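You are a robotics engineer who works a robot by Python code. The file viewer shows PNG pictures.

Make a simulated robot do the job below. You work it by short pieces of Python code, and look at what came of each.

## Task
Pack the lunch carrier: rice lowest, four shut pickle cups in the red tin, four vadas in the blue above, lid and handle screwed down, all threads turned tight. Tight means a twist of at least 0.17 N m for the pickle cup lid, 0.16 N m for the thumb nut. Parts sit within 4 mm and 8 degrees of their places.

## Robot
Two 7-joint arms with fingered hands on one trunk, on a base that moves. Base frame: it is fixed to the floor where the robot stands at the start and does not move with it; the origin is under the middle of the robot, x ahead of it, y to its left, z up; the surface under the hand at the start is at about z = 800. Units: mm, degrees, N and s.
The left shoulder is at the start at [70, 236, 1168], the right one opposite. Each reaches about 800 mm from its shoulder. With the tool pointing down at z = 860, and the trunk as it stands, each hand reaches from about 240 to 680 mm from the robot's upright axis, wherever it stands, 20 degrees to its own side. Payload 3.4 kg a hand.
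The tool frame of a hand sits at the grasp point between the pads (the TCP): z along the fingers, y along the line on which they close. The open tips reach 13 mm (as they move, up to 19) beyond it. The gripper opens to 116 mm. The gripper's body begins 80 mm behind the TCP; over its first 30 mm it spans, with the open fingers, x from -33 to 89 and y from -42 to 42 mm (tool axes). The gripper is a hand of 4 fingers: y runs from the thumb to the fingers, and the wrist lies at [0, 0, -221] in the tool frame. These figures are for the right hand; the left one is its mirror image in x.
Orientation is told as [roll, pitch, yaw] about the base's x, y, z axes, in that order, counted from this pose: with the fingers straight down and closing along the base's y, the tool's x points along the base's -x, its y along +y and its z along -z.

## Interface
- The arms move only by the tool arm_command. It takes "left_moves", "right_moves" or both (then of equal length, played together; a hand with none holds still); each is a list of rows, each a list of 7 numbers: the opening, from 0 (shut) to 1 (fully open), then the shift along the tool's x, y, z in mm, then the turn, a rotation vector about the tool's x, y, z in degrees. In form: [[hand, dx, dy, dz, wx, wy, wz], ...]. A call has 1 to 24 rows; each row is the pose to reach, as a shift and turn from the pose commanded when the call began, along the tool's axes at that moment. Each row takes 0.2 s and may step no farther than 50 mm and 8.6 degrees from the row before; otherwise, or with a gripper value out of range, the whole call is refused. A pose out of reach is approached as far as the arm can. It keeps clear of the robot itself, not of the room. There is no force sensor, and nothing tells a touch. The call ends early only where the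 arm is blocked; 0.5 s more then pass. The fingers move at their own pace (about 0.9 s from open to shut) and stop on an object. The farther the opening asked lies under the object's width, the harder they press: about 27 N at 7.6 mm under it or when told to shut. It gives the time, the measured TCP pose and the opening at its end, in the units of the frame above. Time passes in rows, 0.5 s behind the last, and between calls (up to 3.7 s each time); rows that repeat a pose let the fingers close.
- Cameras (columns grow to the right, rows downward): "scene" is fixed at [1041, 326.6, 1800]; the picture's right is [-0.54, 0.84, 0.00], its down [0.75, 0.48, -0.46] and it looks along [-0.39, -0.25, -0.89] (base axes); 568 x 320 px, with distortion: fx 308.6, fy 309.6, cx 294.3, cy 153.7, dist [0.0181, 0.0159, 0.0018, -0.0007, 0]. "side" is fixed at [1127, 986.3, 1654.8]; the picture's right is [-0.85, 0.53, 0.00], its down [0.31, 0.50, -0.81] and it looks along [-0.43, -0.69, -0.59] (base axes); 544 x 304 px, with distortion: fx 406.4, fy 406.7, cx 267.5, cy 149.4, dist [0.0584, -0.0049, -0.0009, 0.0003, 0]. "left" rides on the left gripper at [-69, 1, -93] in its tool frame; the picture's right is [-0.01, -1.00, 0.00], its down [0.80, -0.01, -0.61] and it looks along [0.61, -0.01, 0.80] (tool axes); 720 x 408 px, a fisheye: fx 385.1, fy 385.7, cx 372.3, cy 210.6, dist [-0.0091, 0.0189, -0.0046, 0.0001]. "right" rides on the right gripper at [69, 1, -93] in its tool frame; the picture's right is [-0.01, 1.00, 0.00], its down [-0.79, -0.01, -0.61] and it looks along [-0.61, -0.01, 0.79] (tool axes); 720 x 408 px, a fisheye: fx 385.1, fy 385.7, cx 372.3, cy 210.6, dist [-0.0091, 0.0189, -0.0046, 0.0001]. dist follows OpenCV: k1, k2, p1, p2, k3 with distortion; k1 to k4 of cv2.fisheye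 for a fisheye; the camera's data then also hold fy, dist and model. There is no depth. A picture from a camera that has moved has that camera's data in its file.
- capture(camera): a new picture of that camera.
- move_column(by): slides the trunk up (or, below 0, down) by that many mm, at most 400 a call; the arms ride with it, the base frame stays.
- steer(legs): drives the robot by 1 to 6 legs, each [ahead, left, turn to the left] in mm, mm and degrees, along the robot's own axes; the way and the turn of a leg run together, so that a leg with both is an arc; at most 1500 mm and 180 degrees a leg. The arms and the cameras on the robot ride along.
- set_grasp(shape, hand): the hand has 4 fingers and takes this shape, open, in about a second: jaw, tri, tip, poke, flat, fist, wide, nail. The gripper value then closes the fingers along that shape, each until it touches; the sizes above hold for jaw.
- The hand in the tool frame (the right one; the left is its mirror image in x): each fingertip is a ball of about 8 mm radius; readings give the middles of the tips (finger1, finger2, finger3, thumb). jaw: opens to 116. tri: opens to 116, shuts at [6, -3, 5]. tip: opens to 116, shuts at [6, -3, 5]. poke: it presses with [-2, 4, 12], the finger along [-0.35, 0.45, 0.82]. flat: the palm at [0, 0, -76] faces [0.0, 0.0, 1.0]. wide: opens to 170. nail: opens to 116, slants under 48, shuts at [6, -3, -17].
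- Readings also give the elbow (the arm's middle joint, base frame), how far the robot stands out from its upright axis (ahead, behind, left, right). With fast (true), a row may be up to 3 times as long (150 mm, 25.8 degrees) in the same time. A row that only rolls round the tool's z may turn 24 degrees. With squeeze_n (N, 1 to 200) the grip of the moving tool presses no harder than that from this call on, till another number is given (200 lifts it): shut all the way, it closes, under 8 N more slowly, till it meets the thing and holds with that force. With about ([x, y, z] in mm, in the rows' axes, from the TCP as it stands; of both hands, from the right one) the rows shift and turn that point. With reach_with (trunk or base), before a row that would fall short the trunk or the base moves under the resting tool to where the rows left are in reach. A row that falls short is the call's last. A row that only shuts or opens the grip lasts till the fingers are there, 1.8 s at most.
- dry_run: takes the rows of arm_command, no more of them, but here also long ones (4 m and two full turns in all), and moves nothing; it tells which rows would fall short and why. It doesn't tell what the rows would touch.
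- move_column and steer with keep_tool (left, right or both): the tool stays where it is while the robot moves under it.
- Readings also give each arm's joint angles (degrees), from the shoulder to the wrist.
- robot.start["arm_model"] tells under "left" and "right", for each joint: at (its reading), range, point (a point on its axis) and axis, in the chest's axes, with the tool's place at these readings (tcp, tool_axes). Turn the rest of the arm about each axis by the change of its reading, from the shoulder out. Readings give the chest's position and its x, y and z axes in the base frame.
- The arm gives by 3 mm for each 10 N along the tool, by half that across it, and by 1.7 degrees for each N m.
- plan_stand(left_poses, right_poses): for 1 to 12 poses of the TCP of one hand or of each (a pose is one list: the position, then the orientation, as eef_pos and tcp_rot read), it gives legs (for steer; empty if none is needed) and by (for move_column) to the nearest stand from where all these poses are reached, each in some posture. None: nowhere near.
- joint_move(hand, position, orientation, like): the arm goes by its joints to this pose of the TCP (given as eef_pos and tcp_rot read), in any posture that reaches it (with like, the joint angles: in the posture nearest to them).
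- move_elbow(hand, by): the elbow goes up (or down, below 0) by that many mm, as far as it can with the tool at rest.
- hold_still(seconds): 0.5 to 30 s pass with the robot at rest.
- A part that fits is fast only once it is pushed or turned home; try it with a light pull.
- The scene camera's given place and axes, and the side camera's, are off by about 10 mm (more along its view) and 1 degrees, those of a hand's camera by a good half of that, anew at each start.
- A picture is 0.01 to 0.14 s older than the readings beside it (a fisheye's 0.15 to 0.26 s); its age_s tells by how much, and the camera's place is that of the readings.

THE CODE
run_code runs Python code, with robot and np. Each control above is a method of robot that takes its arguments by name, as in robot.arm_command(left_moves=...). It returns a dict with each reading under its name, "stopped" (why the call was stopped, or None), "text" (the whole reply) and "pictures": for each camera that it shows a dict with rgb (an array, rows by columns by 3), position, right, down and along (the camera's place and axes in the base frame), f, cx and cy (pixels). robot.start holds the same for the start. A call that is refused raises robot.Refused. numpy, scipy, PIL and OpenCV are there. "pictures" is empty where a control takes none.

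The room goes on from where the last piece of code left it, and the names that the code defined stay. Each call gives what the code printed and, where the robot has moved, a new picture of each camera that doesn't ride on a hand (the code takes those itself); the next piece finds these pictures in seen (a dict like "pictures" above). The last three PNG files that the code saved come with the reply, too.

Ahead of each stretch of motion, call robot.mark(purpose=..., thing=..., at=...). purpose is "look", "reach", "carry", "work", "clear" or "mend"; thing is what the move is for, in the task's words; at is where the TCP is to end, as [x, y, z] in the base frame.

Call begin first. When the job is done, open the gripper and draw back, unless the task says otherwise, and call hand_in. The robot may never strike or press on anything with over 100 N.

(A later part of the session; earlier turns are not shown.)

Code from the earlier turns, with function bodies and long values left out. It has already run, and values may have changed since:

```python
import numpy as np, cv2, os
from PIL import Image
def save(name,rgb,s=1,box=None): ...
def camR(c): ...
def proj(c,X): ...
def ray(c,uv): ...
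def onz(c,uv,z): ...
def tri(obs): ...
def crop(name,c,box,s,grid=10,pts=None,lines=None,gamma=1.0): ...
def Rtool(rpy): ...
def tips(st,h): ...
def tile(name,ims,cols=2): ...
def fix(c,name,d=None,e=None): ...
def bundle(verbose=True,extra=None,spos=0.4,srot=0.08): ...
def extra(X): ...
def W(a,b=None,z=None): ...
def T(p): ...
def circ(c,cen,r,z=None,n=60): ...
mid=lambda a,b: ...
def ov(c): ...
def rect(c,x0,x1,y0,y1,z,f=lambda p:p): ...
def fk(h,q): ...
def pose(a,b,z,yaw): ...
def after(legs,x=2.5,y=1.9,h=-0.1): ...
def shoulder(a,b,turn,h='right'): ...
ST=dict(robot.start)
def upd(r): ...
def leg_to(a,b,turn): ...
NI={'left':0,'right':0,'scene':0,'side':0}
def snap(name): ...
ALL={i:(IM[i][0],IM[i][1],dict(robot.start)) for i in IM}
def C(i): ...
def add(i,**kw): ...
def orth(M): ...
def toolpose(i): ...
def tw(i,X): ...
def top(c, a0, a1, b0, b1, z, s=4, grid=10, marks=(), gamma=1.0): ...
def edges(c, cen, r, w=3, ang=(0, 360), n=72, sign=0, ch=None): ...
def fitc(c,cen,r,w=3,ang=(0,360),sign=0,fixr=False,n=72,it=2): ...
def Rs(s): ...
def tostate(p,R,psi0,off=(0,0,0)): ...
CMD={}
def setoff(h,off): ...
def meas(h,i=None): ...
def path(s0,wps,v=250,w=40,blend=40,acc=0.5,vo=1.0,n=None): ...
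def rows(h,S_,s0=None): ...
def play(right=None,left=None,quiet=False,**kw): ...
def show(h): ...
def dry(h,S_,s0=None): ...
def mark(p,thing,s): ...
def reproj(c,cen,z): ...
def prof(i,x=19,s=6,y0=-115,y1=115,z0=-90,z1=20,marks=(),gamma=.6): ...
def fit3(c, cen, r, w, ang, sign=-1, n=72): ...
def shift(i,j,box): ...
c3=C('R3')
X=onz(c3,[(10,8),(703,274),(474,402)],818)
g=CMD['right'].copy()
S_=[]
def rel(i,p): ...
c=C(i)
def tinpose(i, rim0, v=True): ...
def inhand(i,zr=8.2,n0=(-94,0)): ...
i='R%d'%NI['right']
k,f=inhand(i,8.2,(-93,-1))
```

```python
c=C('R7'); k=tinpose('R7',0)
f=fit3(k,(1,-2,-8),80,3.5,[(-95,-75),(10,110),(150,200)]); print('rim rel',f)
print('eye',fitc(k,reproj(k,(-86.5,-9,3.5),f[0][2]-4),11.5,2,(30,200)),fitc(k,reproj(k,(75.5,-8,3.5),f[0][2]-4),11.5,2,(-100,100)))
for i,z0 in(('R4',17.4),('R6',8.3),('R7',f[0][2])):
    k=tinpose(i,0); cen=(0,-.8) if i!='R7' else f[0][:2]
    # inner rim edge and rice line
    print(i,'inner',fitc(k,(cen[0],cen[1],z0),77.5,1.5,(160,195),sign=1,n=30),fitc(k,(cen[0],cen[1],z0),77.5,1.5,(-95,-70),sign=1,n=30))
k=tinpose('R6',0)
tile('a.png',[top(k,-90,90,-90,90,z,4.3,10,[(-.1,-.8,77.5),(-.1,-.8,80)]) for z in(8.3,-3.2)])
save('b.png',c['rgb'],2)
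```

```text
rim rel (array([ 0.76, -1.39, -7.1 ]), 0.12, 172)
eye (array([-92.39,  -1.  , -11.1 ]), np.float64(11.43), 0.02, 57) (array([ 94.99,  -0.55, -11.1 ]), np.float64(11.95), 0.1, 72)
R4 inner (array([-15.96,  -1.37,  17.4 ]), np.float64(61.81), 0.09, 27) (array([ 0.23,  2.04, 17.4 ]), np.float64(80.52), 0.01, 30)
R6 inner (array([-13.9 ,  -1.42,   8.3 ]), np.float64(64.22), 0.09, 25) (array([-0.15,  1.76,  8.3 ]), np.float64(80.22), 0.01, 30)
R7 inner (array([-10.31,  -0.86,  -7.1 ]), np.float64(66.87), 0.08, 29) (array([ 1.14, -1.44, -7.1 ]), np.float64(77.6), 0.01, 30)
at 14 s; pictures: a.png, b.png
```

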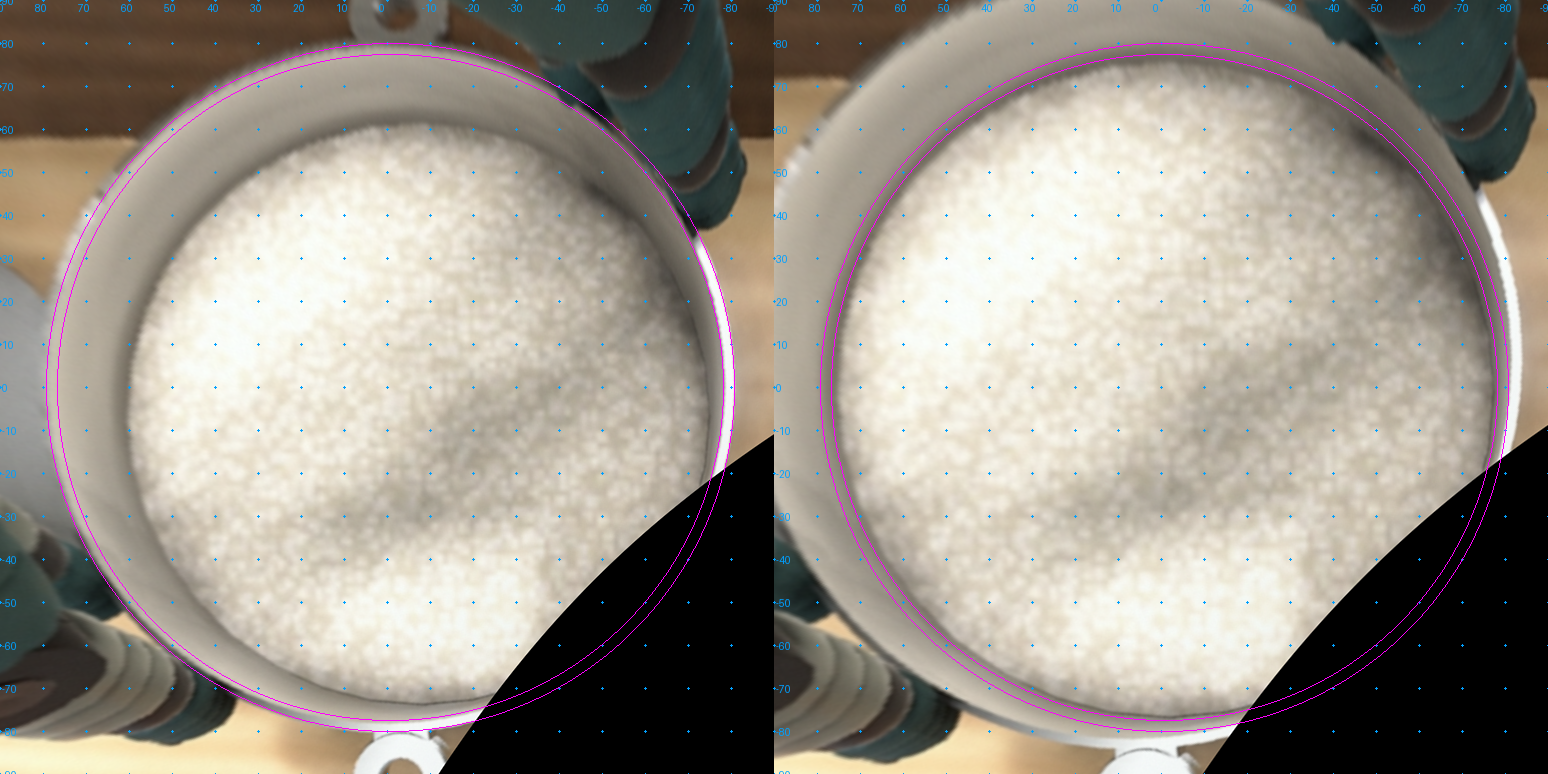

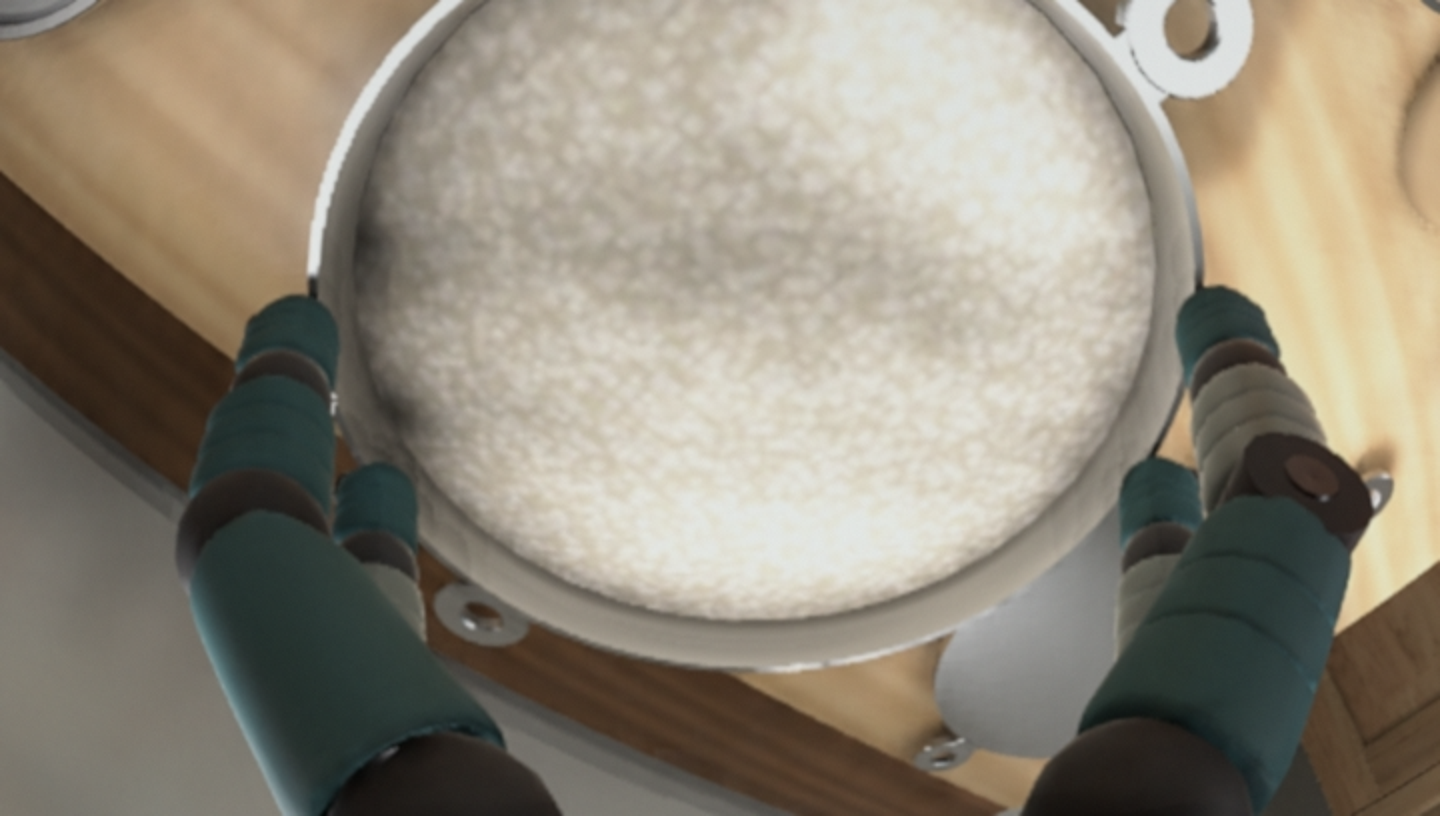

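```python
mark('mend','rice tin',(5.6,223,854))
g=CMD['right'].copy(); S_=[]
g[0]+=0.6; g[1]-=1.0
for o,z in ((.76,862),(.71,861),(.71,856.5),(.71,853),(.71,852)): g[6]=o; g[2]=z; S_.append(g.copy())
play(right=S_)
k,f=inhand('R%d'%NI['right'],1.9,(-93.5,0))
S_=[]
for o in (.76,.80,.83,.83): g[6]=o; S_.append(g.copy())
play(right=S_)
i='R%d'%NI['right']; k,f=inhand(i,1.9,(-93.5,0))
save('a.png',C(i)['rgb'],2)
```

```text
right R8 t 15.8 meas [  5.72 222.53 856.21  44.72   0.08   0.16] err [ 0.12 -1.47  4.21 -0.28  0.08  0.16] w 114.9 
  q [74.7, 49.6, -82.8, 77.6, -98.7, 83.6, 112.9] elbow [-139.  -42. 1118.] chest z 1165.1 
  tips [[18.5, 66.4, 4.8], [-18.8, 67.3, 3.8], [-19.4, -66.0, 5.0], [17.9, -65.0, 3.9]]
R8 rim (array([0.4 , 1.31, 1.01]), 0.17, 202) eye (array([-92.26,   0.28,  -2.99]), np.float64(11.54), 0.09) hole (array([-92.42,   0.47,  -2.99]), np.float64(5.43), 0.02)
right R9 t 31.6 meas [  6.73 220.39 856.54  44.82  -0.02  -0.11] err [ 1.13 -3.61  4.54 -0.18 -0.02 -0.11] w 101.8 
  q [74.7, 49.6, -82.9, 77.9, -99.0, 83.4, 113.1] elbow [-143.  -44. 1113.] chest z 1166.6 
  tips [[18.7, 62.5, -0.7], [-18.4, 60.8, 0.4], [-19.1, -71.3, -2.4], [18.5, -71.2, 3.5]]
R9 rim (array([1.  , 1.82, 0.89]), 0.85, 125) eye (array([-91.13,  -1.14,  -3.11]), np.float64(11.57), 0.06) hole (array([-91.02,  -1.25,  -3.11]), np.float64(5.47), 0.02)
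at 32 s; pictures: scene, side, a.png
```

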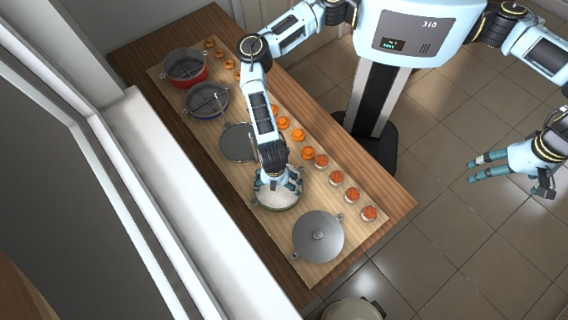

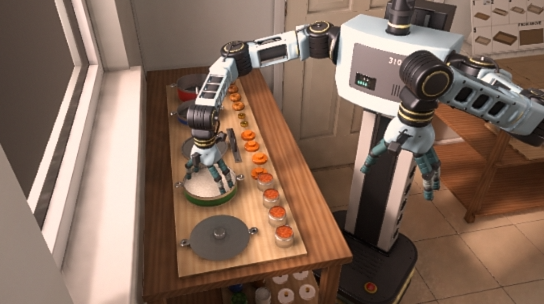

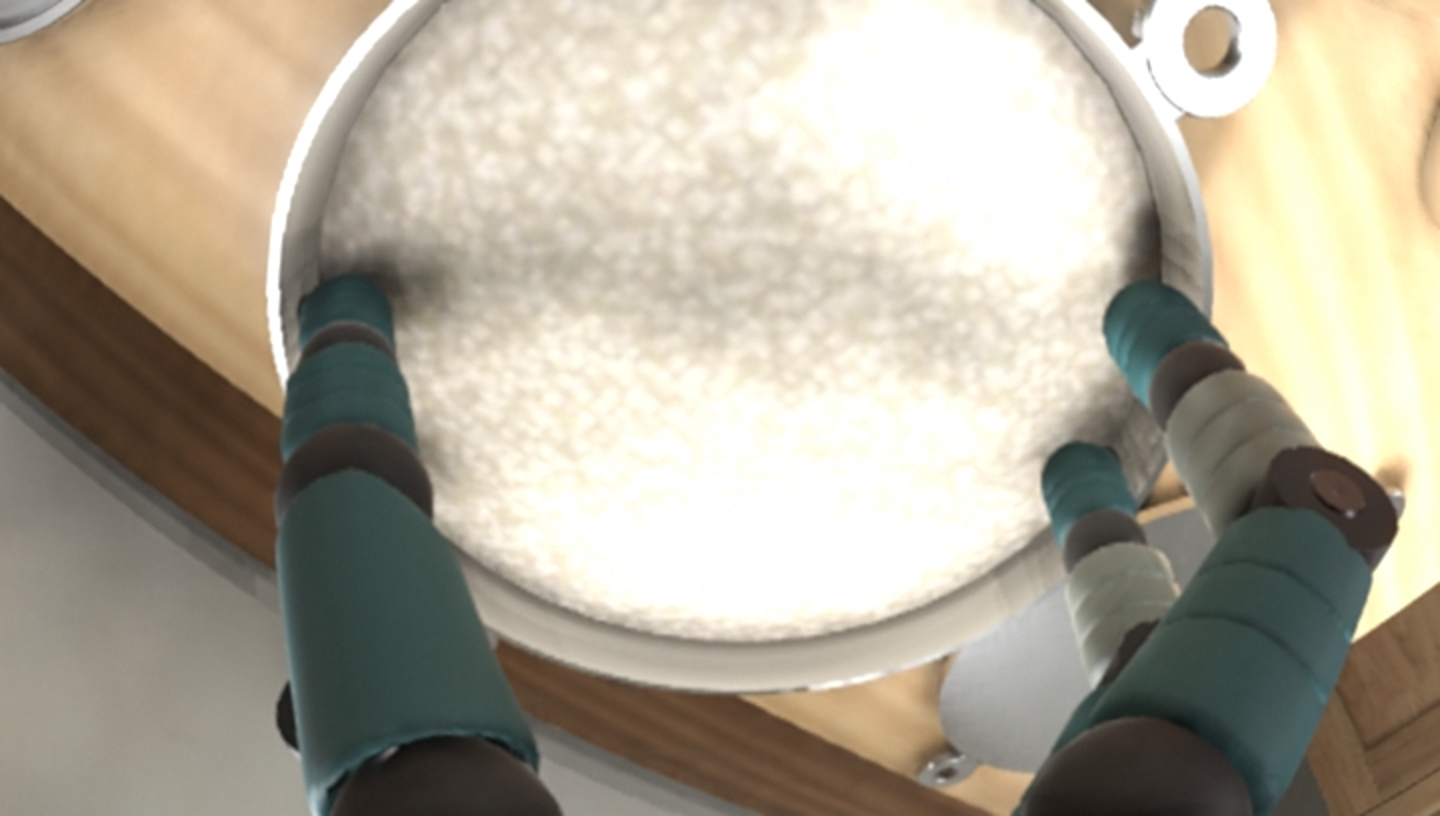

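```python
print(ST['text'])
tile('a.png',[prof('R8',marks=[(66.4,4.8,8),(-65,3.9,8)]),prof('R9',marks=[(62.5,-.7,8),(-71.2,3.5,8)])],1)
k=tinpose('R9',0)
f=fit3(k,(3,-3,0),80,4,[(-95,-75),(10,110),(150,200)]); print(f)
tile('b.png',[top(tinpose(i,0),-110,110,-95,95,1,4,10,[(0,0,80)]) for i in('R8','R9')])
tile('c.png',[crop(None,C(snap('scene')),(235,150,325,215),9,0),crop(None,C(snap('side')),(165,135,255,210),9,0)])
```

```text
clock: 31.6
left_eef_pos: [554.1, 585.4, 1124.4]
left_tcp_rot: [-0.1, 0.1, 21.3]
left_width: 116.0
left_shape: jaw
left_fingertips: [[-18.9, 66.1, 5.4], [18.9, 65.3, 5.3], [19.1, -67.0, 4.8], [-19.1, -66.3, 4.7]]
left_joint angles: [100.0, 38.9, -71.6, 79.3, -86.5, 115.6, -47.6]
left_elbow: [285.6, 656.6, 1215.9]
right_eef_pos: [769.4, 96.7, 854.9]
right_tcp_rot: [-0.1, -0.1, 26.4]
right_width: 101.8
right_shape: wide
right_fingertips: [[18.7, 62.5, -0.7], [-18.4, 60.8, 0.4], [-19.1, -71.3, -2.4], [18.5, -71.2, 3.5]]
right_joint angles: [74.7, 49.6, -82.9, 77.9, -99.0, 83.4, 113.1]
right_elbow: [545.8, -111.0, 1112.6]
right joints allow a turn about the tool's z of: [60.0, -280.0]
trunk travel left (down, up): [-675.0, 265.0]
robot x, y, heading: [149.1, 189.2, 21.3]
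stands out: [614.0, 263.0, 460.0, 491.0]
chest position: [153.2, 189.4, 1166.6]
chest axes: [[0.9323, 0.3617, -0.0026], [-0.3617, 0.9323, -0.0003], [0.0023, 0.0013, 1.0]]
(array([ 1.9 , -4.88,  0.75]), 0.17, 202)
at 34 s; pictures: a.png, b.png, c.png
```

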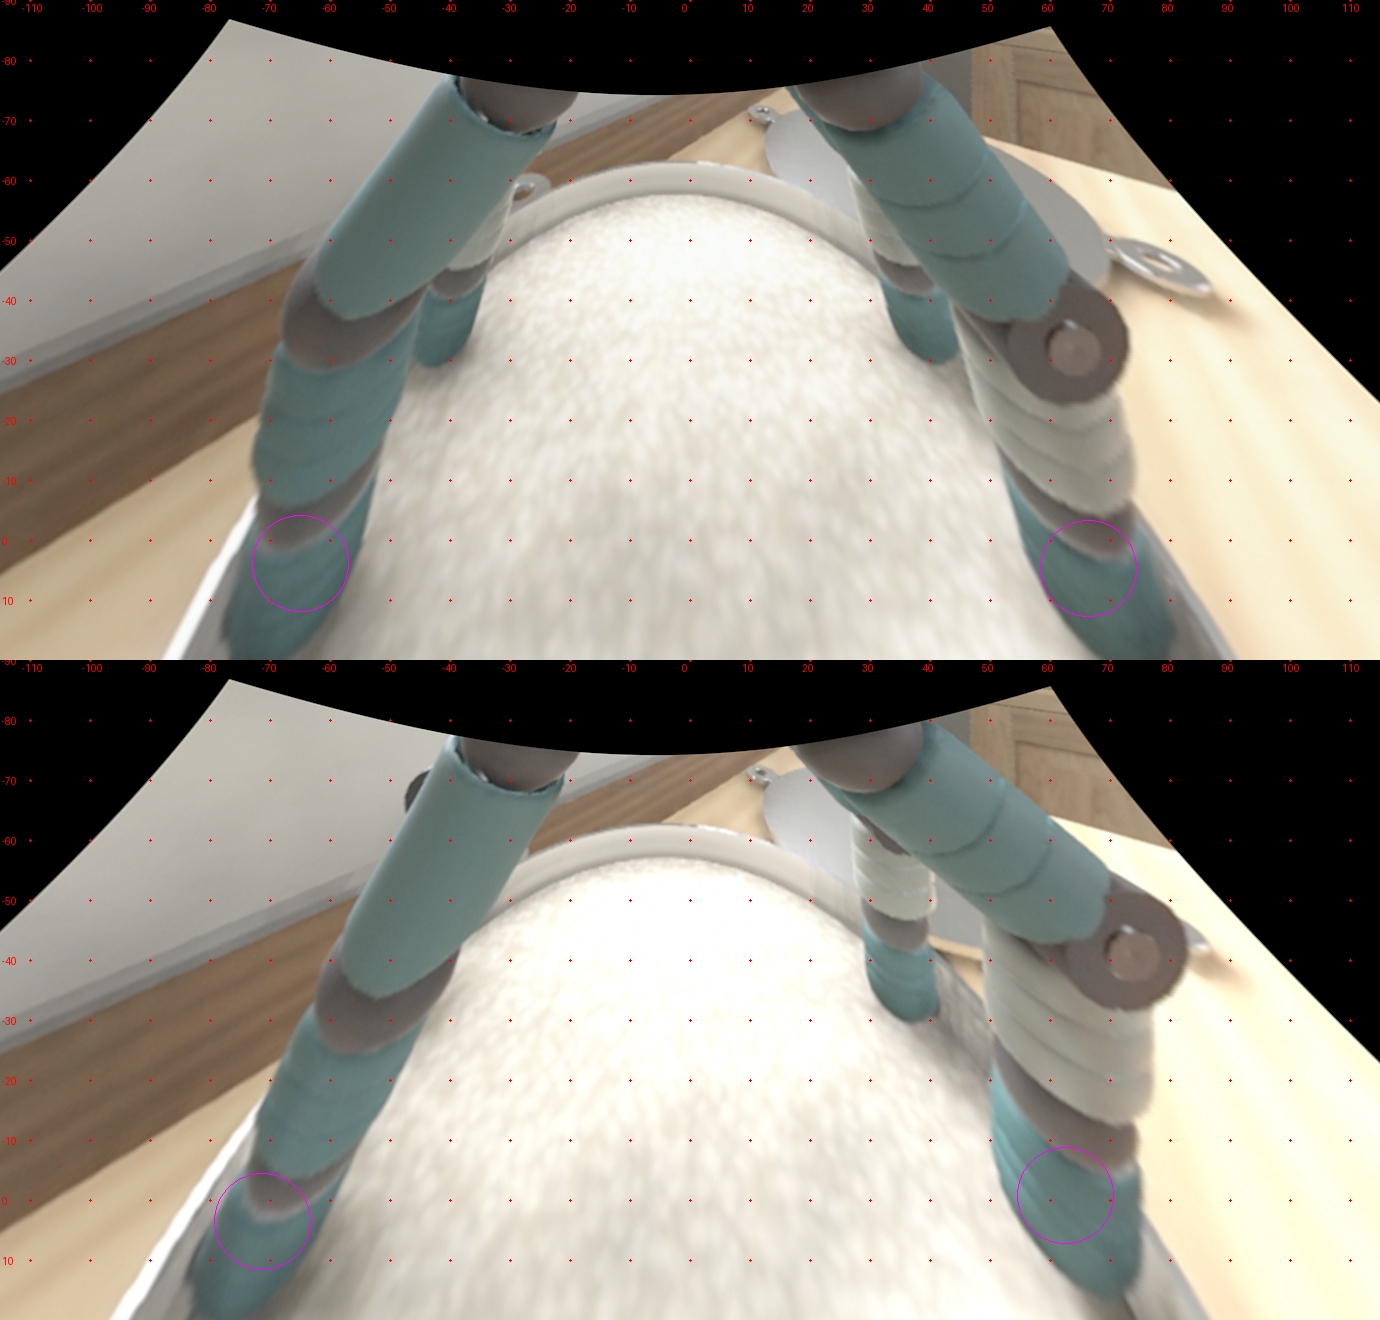

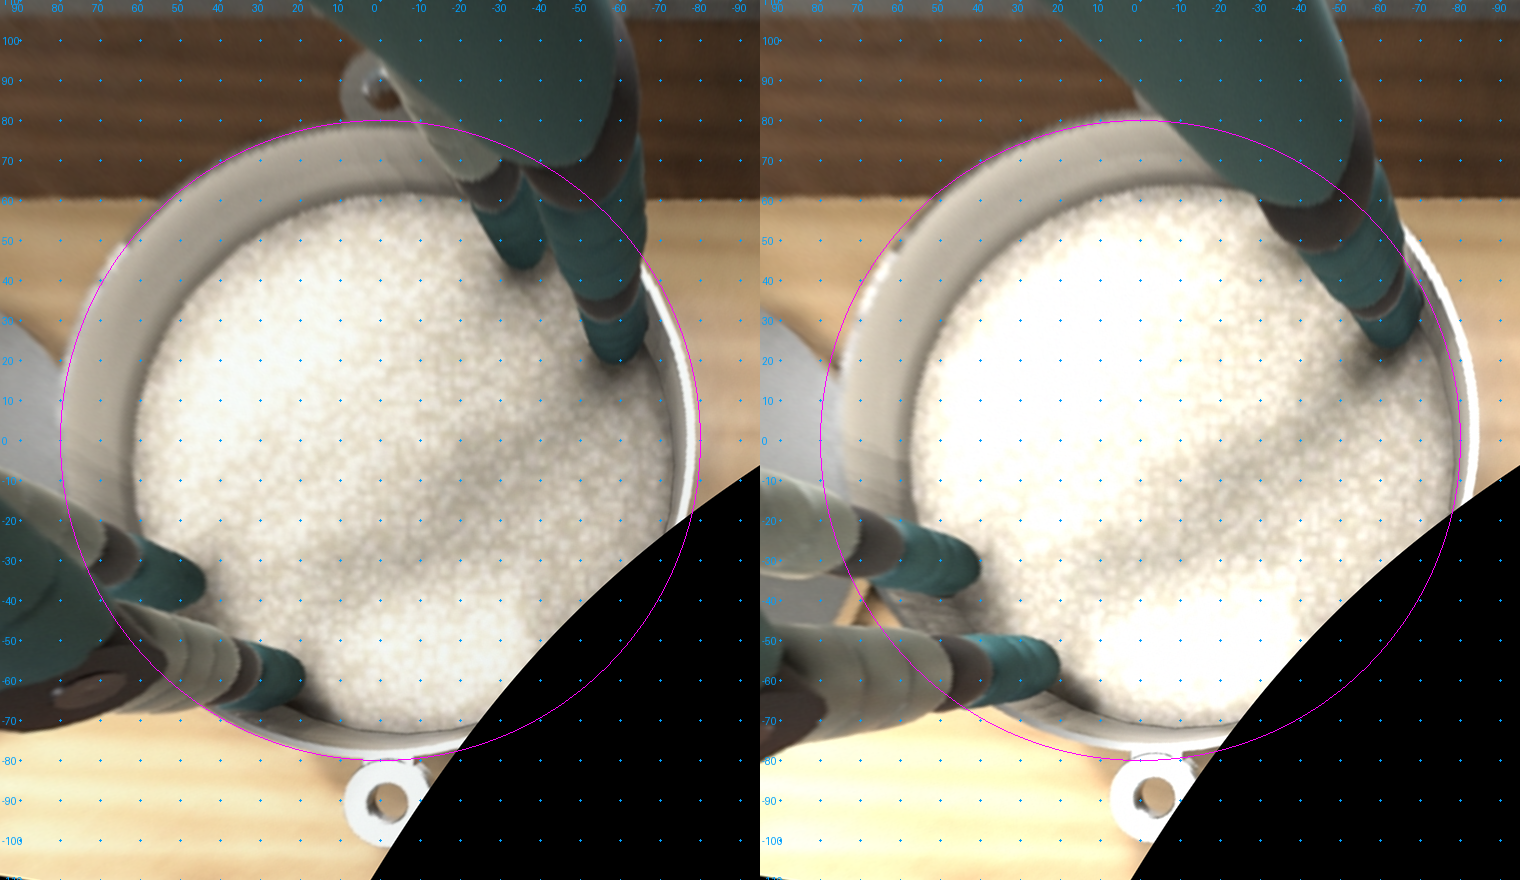

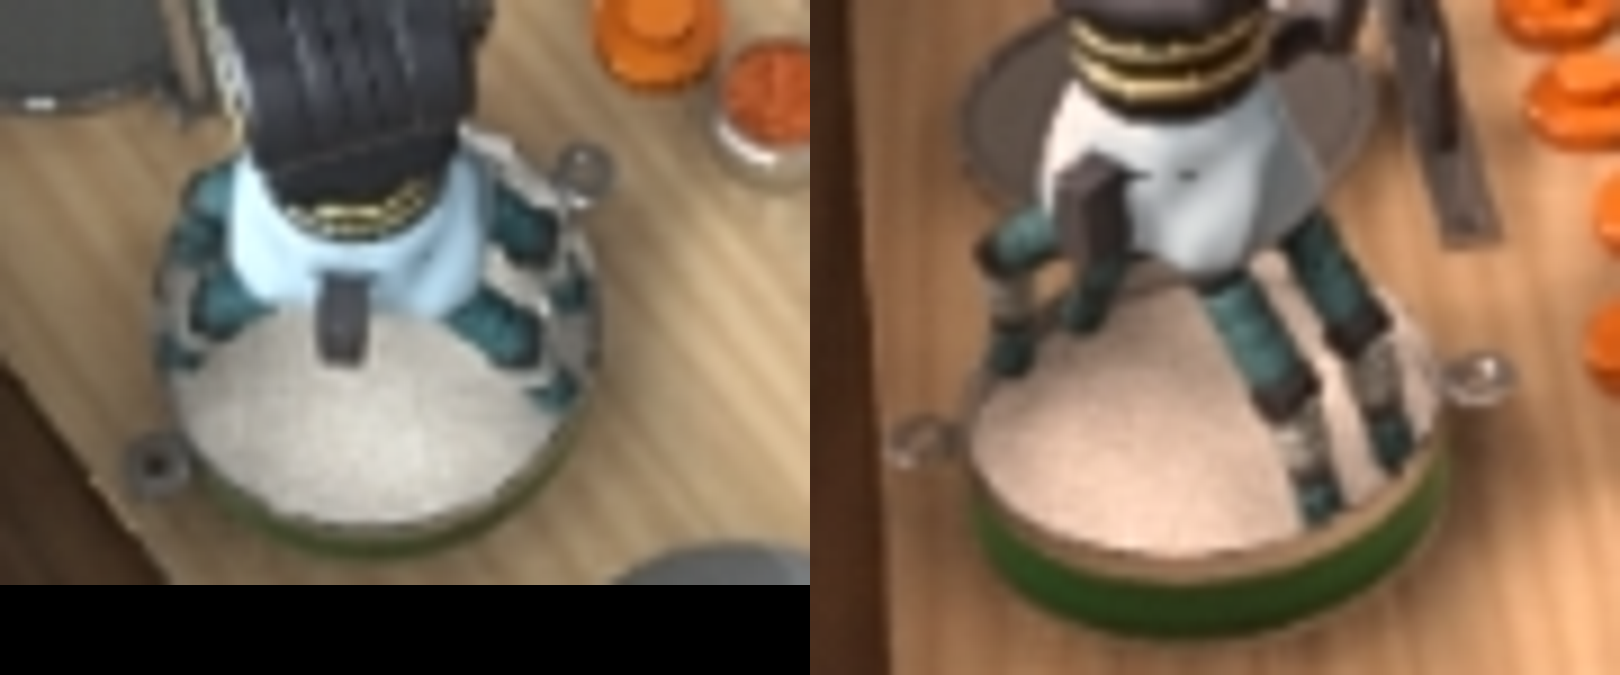

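```python
mark('mend','rice tin',(7,219,843))
g=CMD['right'].copy(); S_=[]
for o,z in ((.69,853),(.67,858),(.67,866),(.8,871),(1,870),(1,864)): g[6]=o; g[2]=z; S_.append(g.copy())
play(right=S_)
i='R%d'%NI['right']; k=tinpose(i,0)
f=fit3(k,(1.5,-4,-10),80,4,[(-95,-75),(10,110),(150,200)]); f=fit3(k,f[0],80,2,[(-95,-75),(10,110),(150,200)]); print(f)
top(k,-115,115,-100,100,f[0][2]-4,5,10).save('a.png')
```

```text
right R10 t 37.2 meas [  5.83 224.24 864.56  44.94  -0.09   0.03] err [ 0.23  0.24  0.56 -0.06 -0.09  0.03] w 169.8 
  q [75.5, 50.0, -82.3, 78.4, -98.4, 84.6, 113.0] elbow [-140.  -46. 1119.] chest z 1165.8 
  tips [[19.0, 95.9, -14.0], [-18.8, 94.4, -14.6], [-19.2, -95.3, -13.4], [18.9, -94.1, -12.7]]
(array([ 0.44, -3.12, -9.81]), 0.1, 173)
at 37 s; pictures: scene, side, a.png
```

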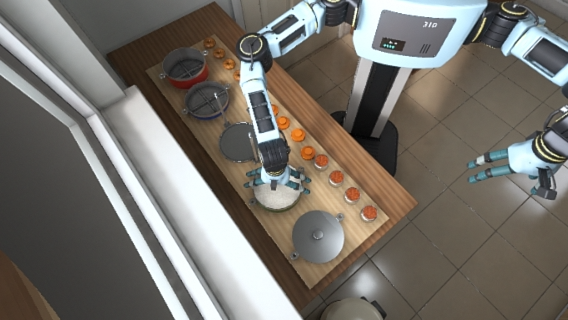

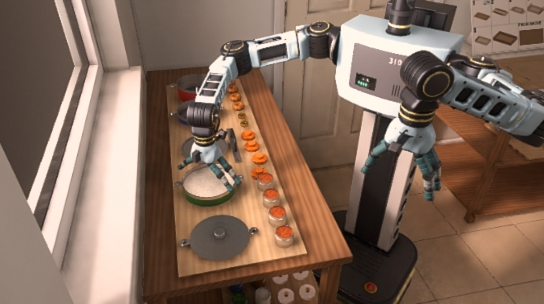

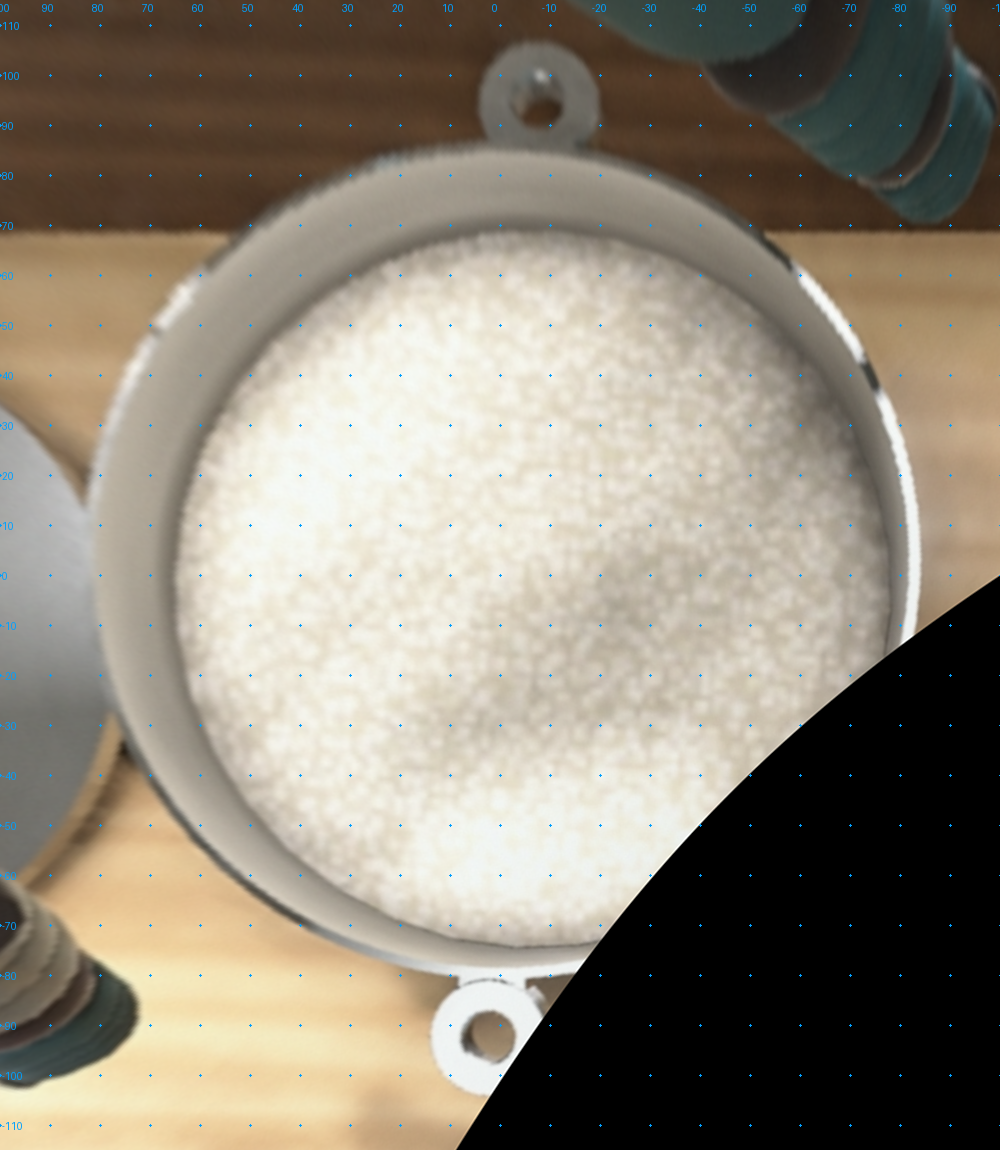

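```python
play(right=path(CMD['right'],[(6.0,220.9,841.8,42)],v=60,acc=.3),quiet=True)
g=CMD['right'].copy(); S_=[]
for o in (.92,.8,.72,.72,.72): g[6]=o; S_.append(g.copy())
play(right=S_)
i='R%d'%NI['right']; k,f=inhand(i,12,(-93.5,0))
prof(i).save('a.png')
```

```text
right R11 t 39.7 meas [  5.41 221.15 843.74  42.04  -0.18   0.13] err [-0.59  0.25  1.94  0.04 -0.18  0.13] w 159.8 
  q [73.4, 49.6, -82.7, 77.1, -99.1, 82.3, 115.3] elbow [-137.  -47. 1112.] chest z 1165.6 
  tips [[17.6, 86.9, -8.4], [-18.8, 86.9, -8.7], [-18.7, -88.2, -9.0], [18.3, -89.5, -9.0]]
R11 rim (array([ 0.48, -0.49, 11.64]), 0.12, 180) eye (array([-92.35,  -0.26,   7.64]), np.float64(11.55), 0.09) hole (array([-92.52,  -0.13,   7.64]), np.float64(5.49), 0.0)
at 40 s; pictures: scene, side, a.png
```

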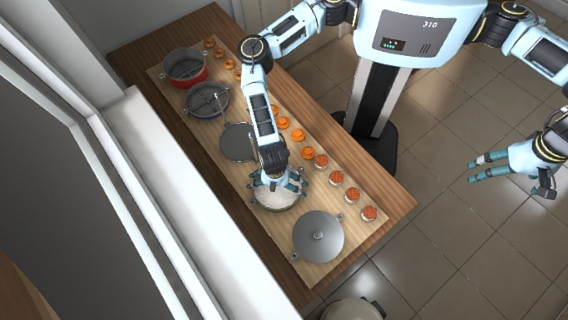

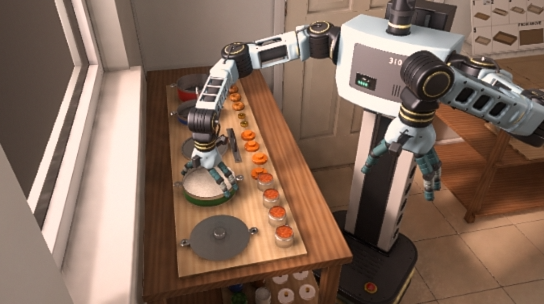

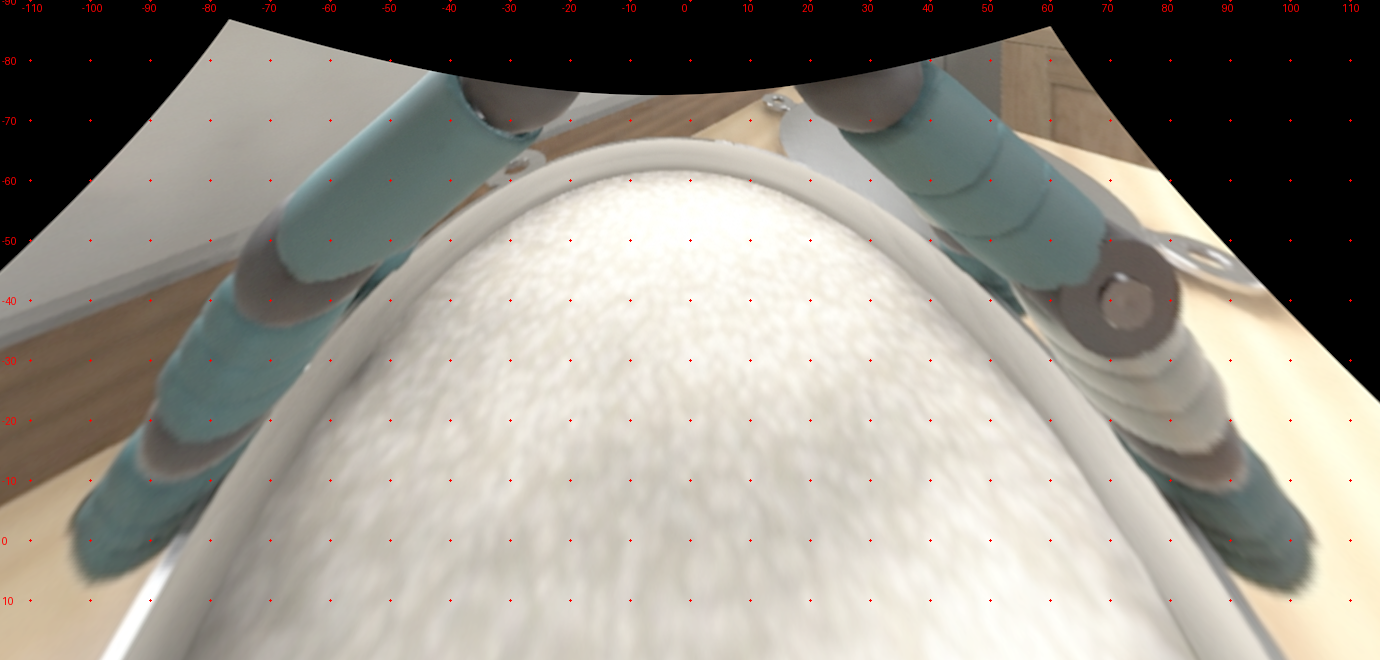

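```python
mark('carry','rice tin',(1,-1,850))
play(right=path(CMD['right'],[(None,None,847)],v=10))
i='R%d'%NI['right']; k=tinpose(i,0)
f=fit3(k,(.5,-.5,9),80,4,[(-95,-75),(10,110),(150,200)]); print(f)
k,f=inhand(i,f[0][2],(-92.5,0))
prof(i).save('a.png')
```

```text
right R12 t 41.0 meas [  5.02 220.7  847.82  42.02   0.02   0.23] err [-0.98 -0.2   0.82  0.02  0.02  0.23] w 157.6 
  q [73.7, 50.0, -82.6, 77.8, -99.0, 82.8, 115.5] elbow [-140.  -50. 1113.] chest z 1165.4 
  tips [[19.4, 85.9, -6.5], [-19.5, 85.4, -8.6], [-19.8, -86.9, -8.0], [19.1, -86.6, -7.7]]
(array([0.82, 0.02, 9.18]), 0.14, 209)
R12 rim (array([ 0.79, -0.01,  9.22]), 0.13, 186) eye (array([-92.18,   0.35,   5.22]), np.float64(11.41), 0.01) hole (array([-92.23,   0.32,   5.22]), np.float64(5.5), 0.01)
at 41 s; pictures: scene, side, a.png
```

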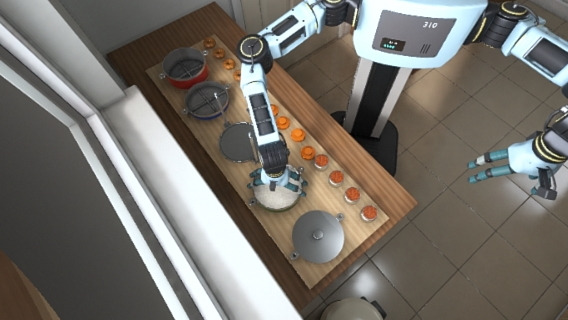

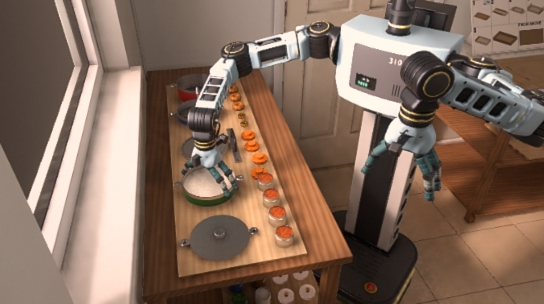

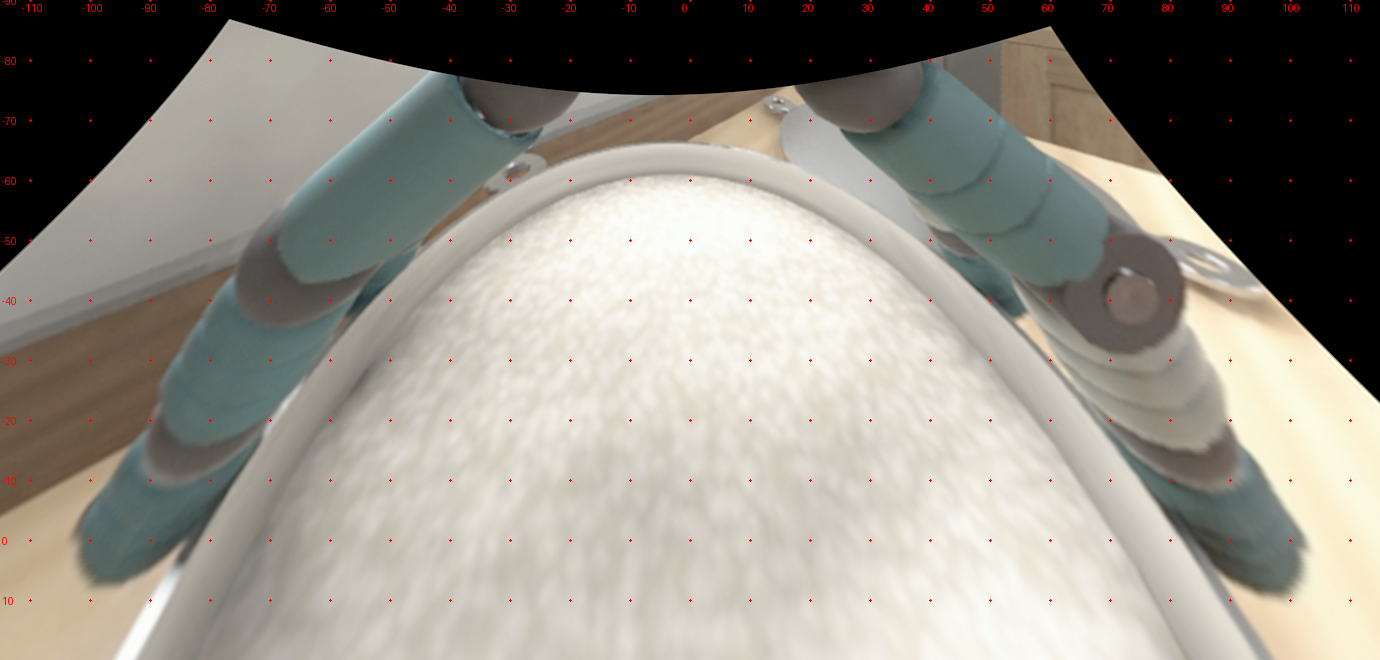

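```python
tile('a.png',[Image.fromarray(C(i)['rgb']) for i in('R11','R12')],1)
c=C('R11')
for b,z in [((0,0,45,30),818),((465,372,510,405),818),((685,245,720,290),818),((20,40,110,140),812)]:
    uv=np.array([(b[0]+b[2])/2,(b[1]+b[3])/2]); X=onz(c,uv,z); d=(proj(c,X-[0,0,1])-uv)[0]
    try: s,cc=shift('R11','R12',b); print(b,s,cc,'per mm',d,'rise',(s@d)/(d@d))
    except Exception as e: print(b,'fail')
for i in ['R10','R11','R12']:
    nm,cc,s=ALL[i]; pk,Rk,_=fk(nm,s[nm+'_joint angles']); print(i,toolpose(i)[0][2].round(1),s['right_eef_pos'][2],pk[2].round(1),s['chest position'][2])
```

```text
(0, 0, 45, 30) [-0.63  6.47] 0.769 per mm [ 1.63 -0.59] rise -1.6203065745271117
(465, 372, 510, 405) [ 0.01 -2.1 ] 0.962 per mm [-0.23 -1.14] rise 1.7704236283573749
(685, 245, 720, 290) [-0.51 -2.78] 0.92 per mm [-0.75 -1.04] rise 1.9874864799676708
(20, 40, 110, 140) [ 3.83 -0.7 ] 0.996 per mm [ 1.35 -0.87] rise 2.237487384243169
R10 864.6 864.7 -297.4 1165.8
R11 843.7 844.7 -318.0 1165.6
R12 847.8 847.5 -314.3 1165.4
at 41 s; pictures: a.png
```

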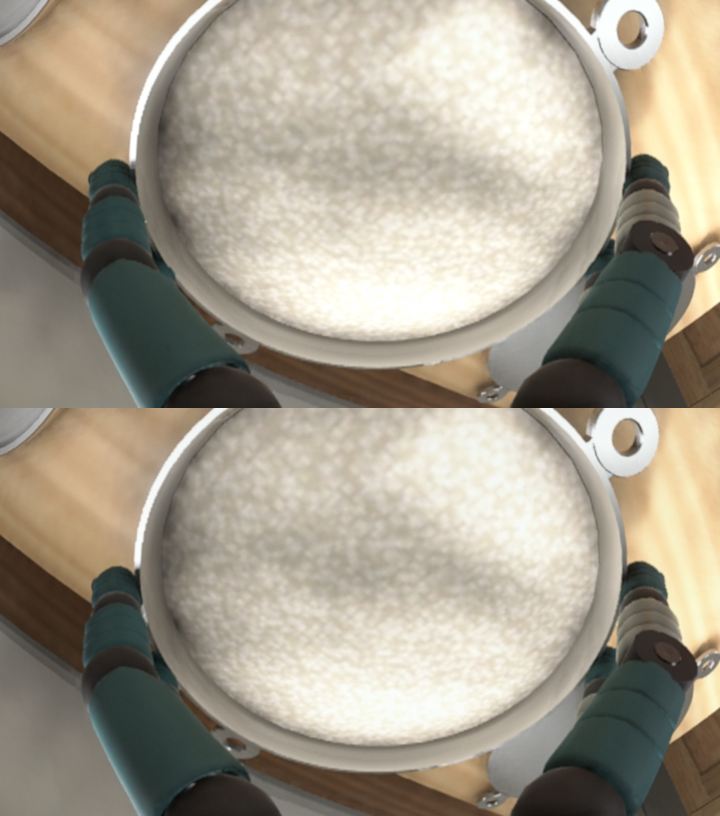

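```python
play(right=path(CMD['right'],[(None,None,851)],v=8))
i='R%d'%NI['right']; k=tinpose(i,0)
f=fit3(k,(.5,-.5,7.5),80,4,[(-95,-75),(10,110),(150,200)]); print(f)
k,f=inhand(i,f[0][2],(-92.5,0))
c=C('R12')
for b,z in [((465,372,510,405),818),((685,245,720,290),818),((20,40,110,140),812)]:
    uv=np.array([(b[0]+b[2])/2,(b[1]+b[3])/2]); X=onz(c,uv,z); d=(proj(c,X-[0,0,1])-uv)[0]
    try: s,cc=shift('R12',i,b); print(b,s,cc,'per mm',d,'rise',(s@d)/(d@d))
    except Exception as e: print(b,'fail')
tile('a.png',[Image.fromarray(C(j)['rgb']) for j in('R12',i)],1)
```

```text
right R13 t 42.5 meas [  4.41 221.41 852.78  42.03   0.     0.19] err [-1.59  0.51  1.78  0.03  0.    0.19] w 157.2 
  q [74.1, 50.1, -82.4, 77.9, -98.9, 83.3, 115.4] elbow [-137.  -46. 1112.] chest z 1165.4 
  tips [[19.2, 84.7, -6.3], [-18.8, 84.3, -6.6], [-19.4, -84.7, -7.1], [19.2, -85.7, -6.9]]
(array([0.67, 0.26, 4.74]), 0.12, 173)
R13 rim (array([ 0.41, -0.13,  3.76]), 0.11, 178) eye (array([-92.46,   0.22,  -0.24]), np.float64(11.59), 0.09) hole (array([-92.61,   0.34,  -0.24]), np.float64(5.5), 0.02)
(465, 372, 510, 405) [-1.5  -6.13] 0.915 per mm [-0.22 -1.11] rise 5.581735915356872
(685, 245, 720, 290) [-4.57 -5.02] 0.984 per mm [-0.73 -1.02] rise 5.391758452102299
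(20, 40, 110, 140) [ 7.08 -4.85] 0.994 per mm [ 1.31 -0.84] rise 5.51595026543592
at 43 s; pictures: scene, side, a.png
```

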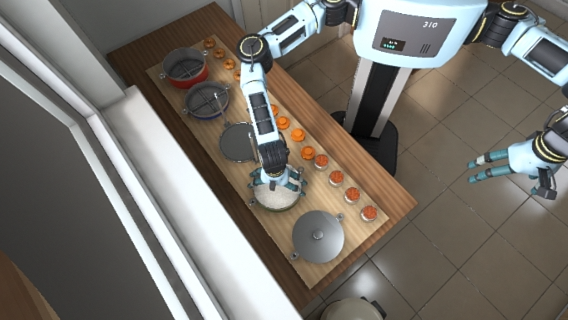

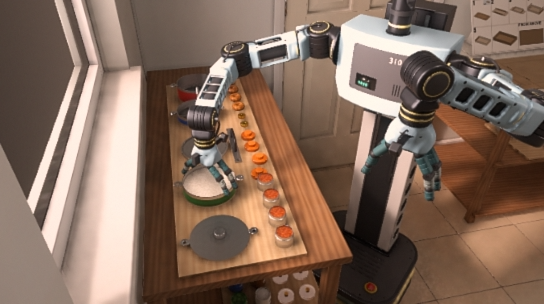

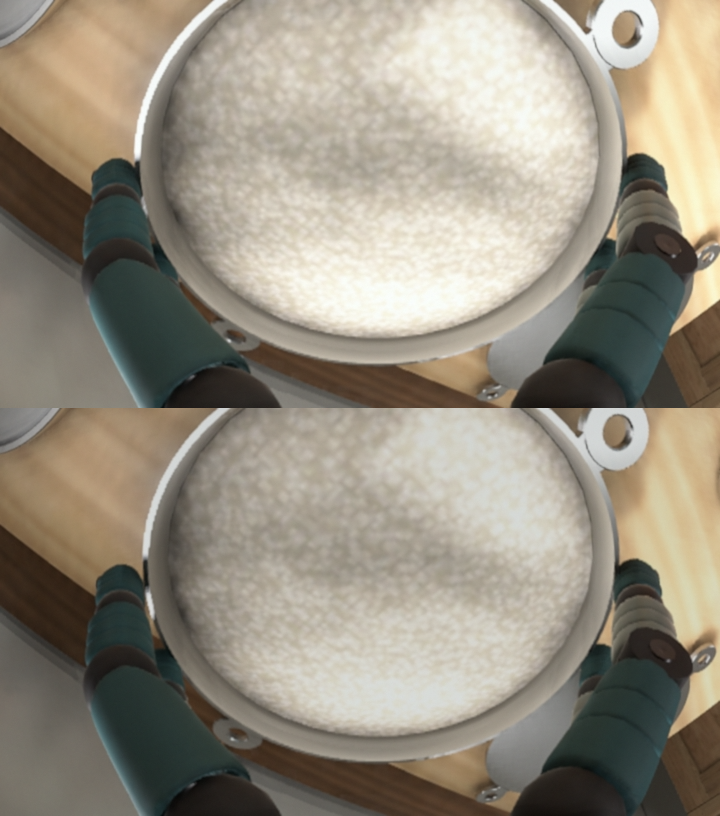

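```python
mark('mend','rice tin',(-34,246,839))
g=CMD['right'].copy(); S_=[]
for o,z in ((1,851),(1,849),(1,844),(1,840),(.9,839.3),(.72,839.3),(.72,839.3)): g[6]=o; g[2]=z; S_.append(g.copy())
S_=np.vstack([S_,path(g,[(4,222.5,839.3,60),(-34,246,839.3,135)],v=60,w=36,blend=10)])
play(right=S_)
i='R%d'%NI['right']; k=tinpose(i,0)
f=fit3(k,(.5,-.5,13),80,4,[(-95,-75),(10,110),(150,200)]); print(f)
top(k,-115,115,-100,100,f[0][2]-4,5,10).save('a.png')
save('b.png',C(i)['rgb'],2)
```

```text
right R14 t 49.3 meas [-34.47 247.92 843.2  134.11   0.16  -0.25] err [-0.47  1.92  3.9  -0.89  0.16 -0.25] w 162.7 
  q [74.0, 48.5, -84.9, 84.2, -99.9, 81.7, 31.6] elbow [-139.  -42. 1112.] chest z 1166.7 
  tips [[19.6, 90.0, -10.1], [-19.4, 89.6, -10.0], [-18.8, -87.9, -9.2], [18.4, -89.0, -10.0]]
(array([ 0.54, -0.1 , 12.52]), 0.22, 211)
at 49 s; pictures: scene, side, a.png, b.png
```

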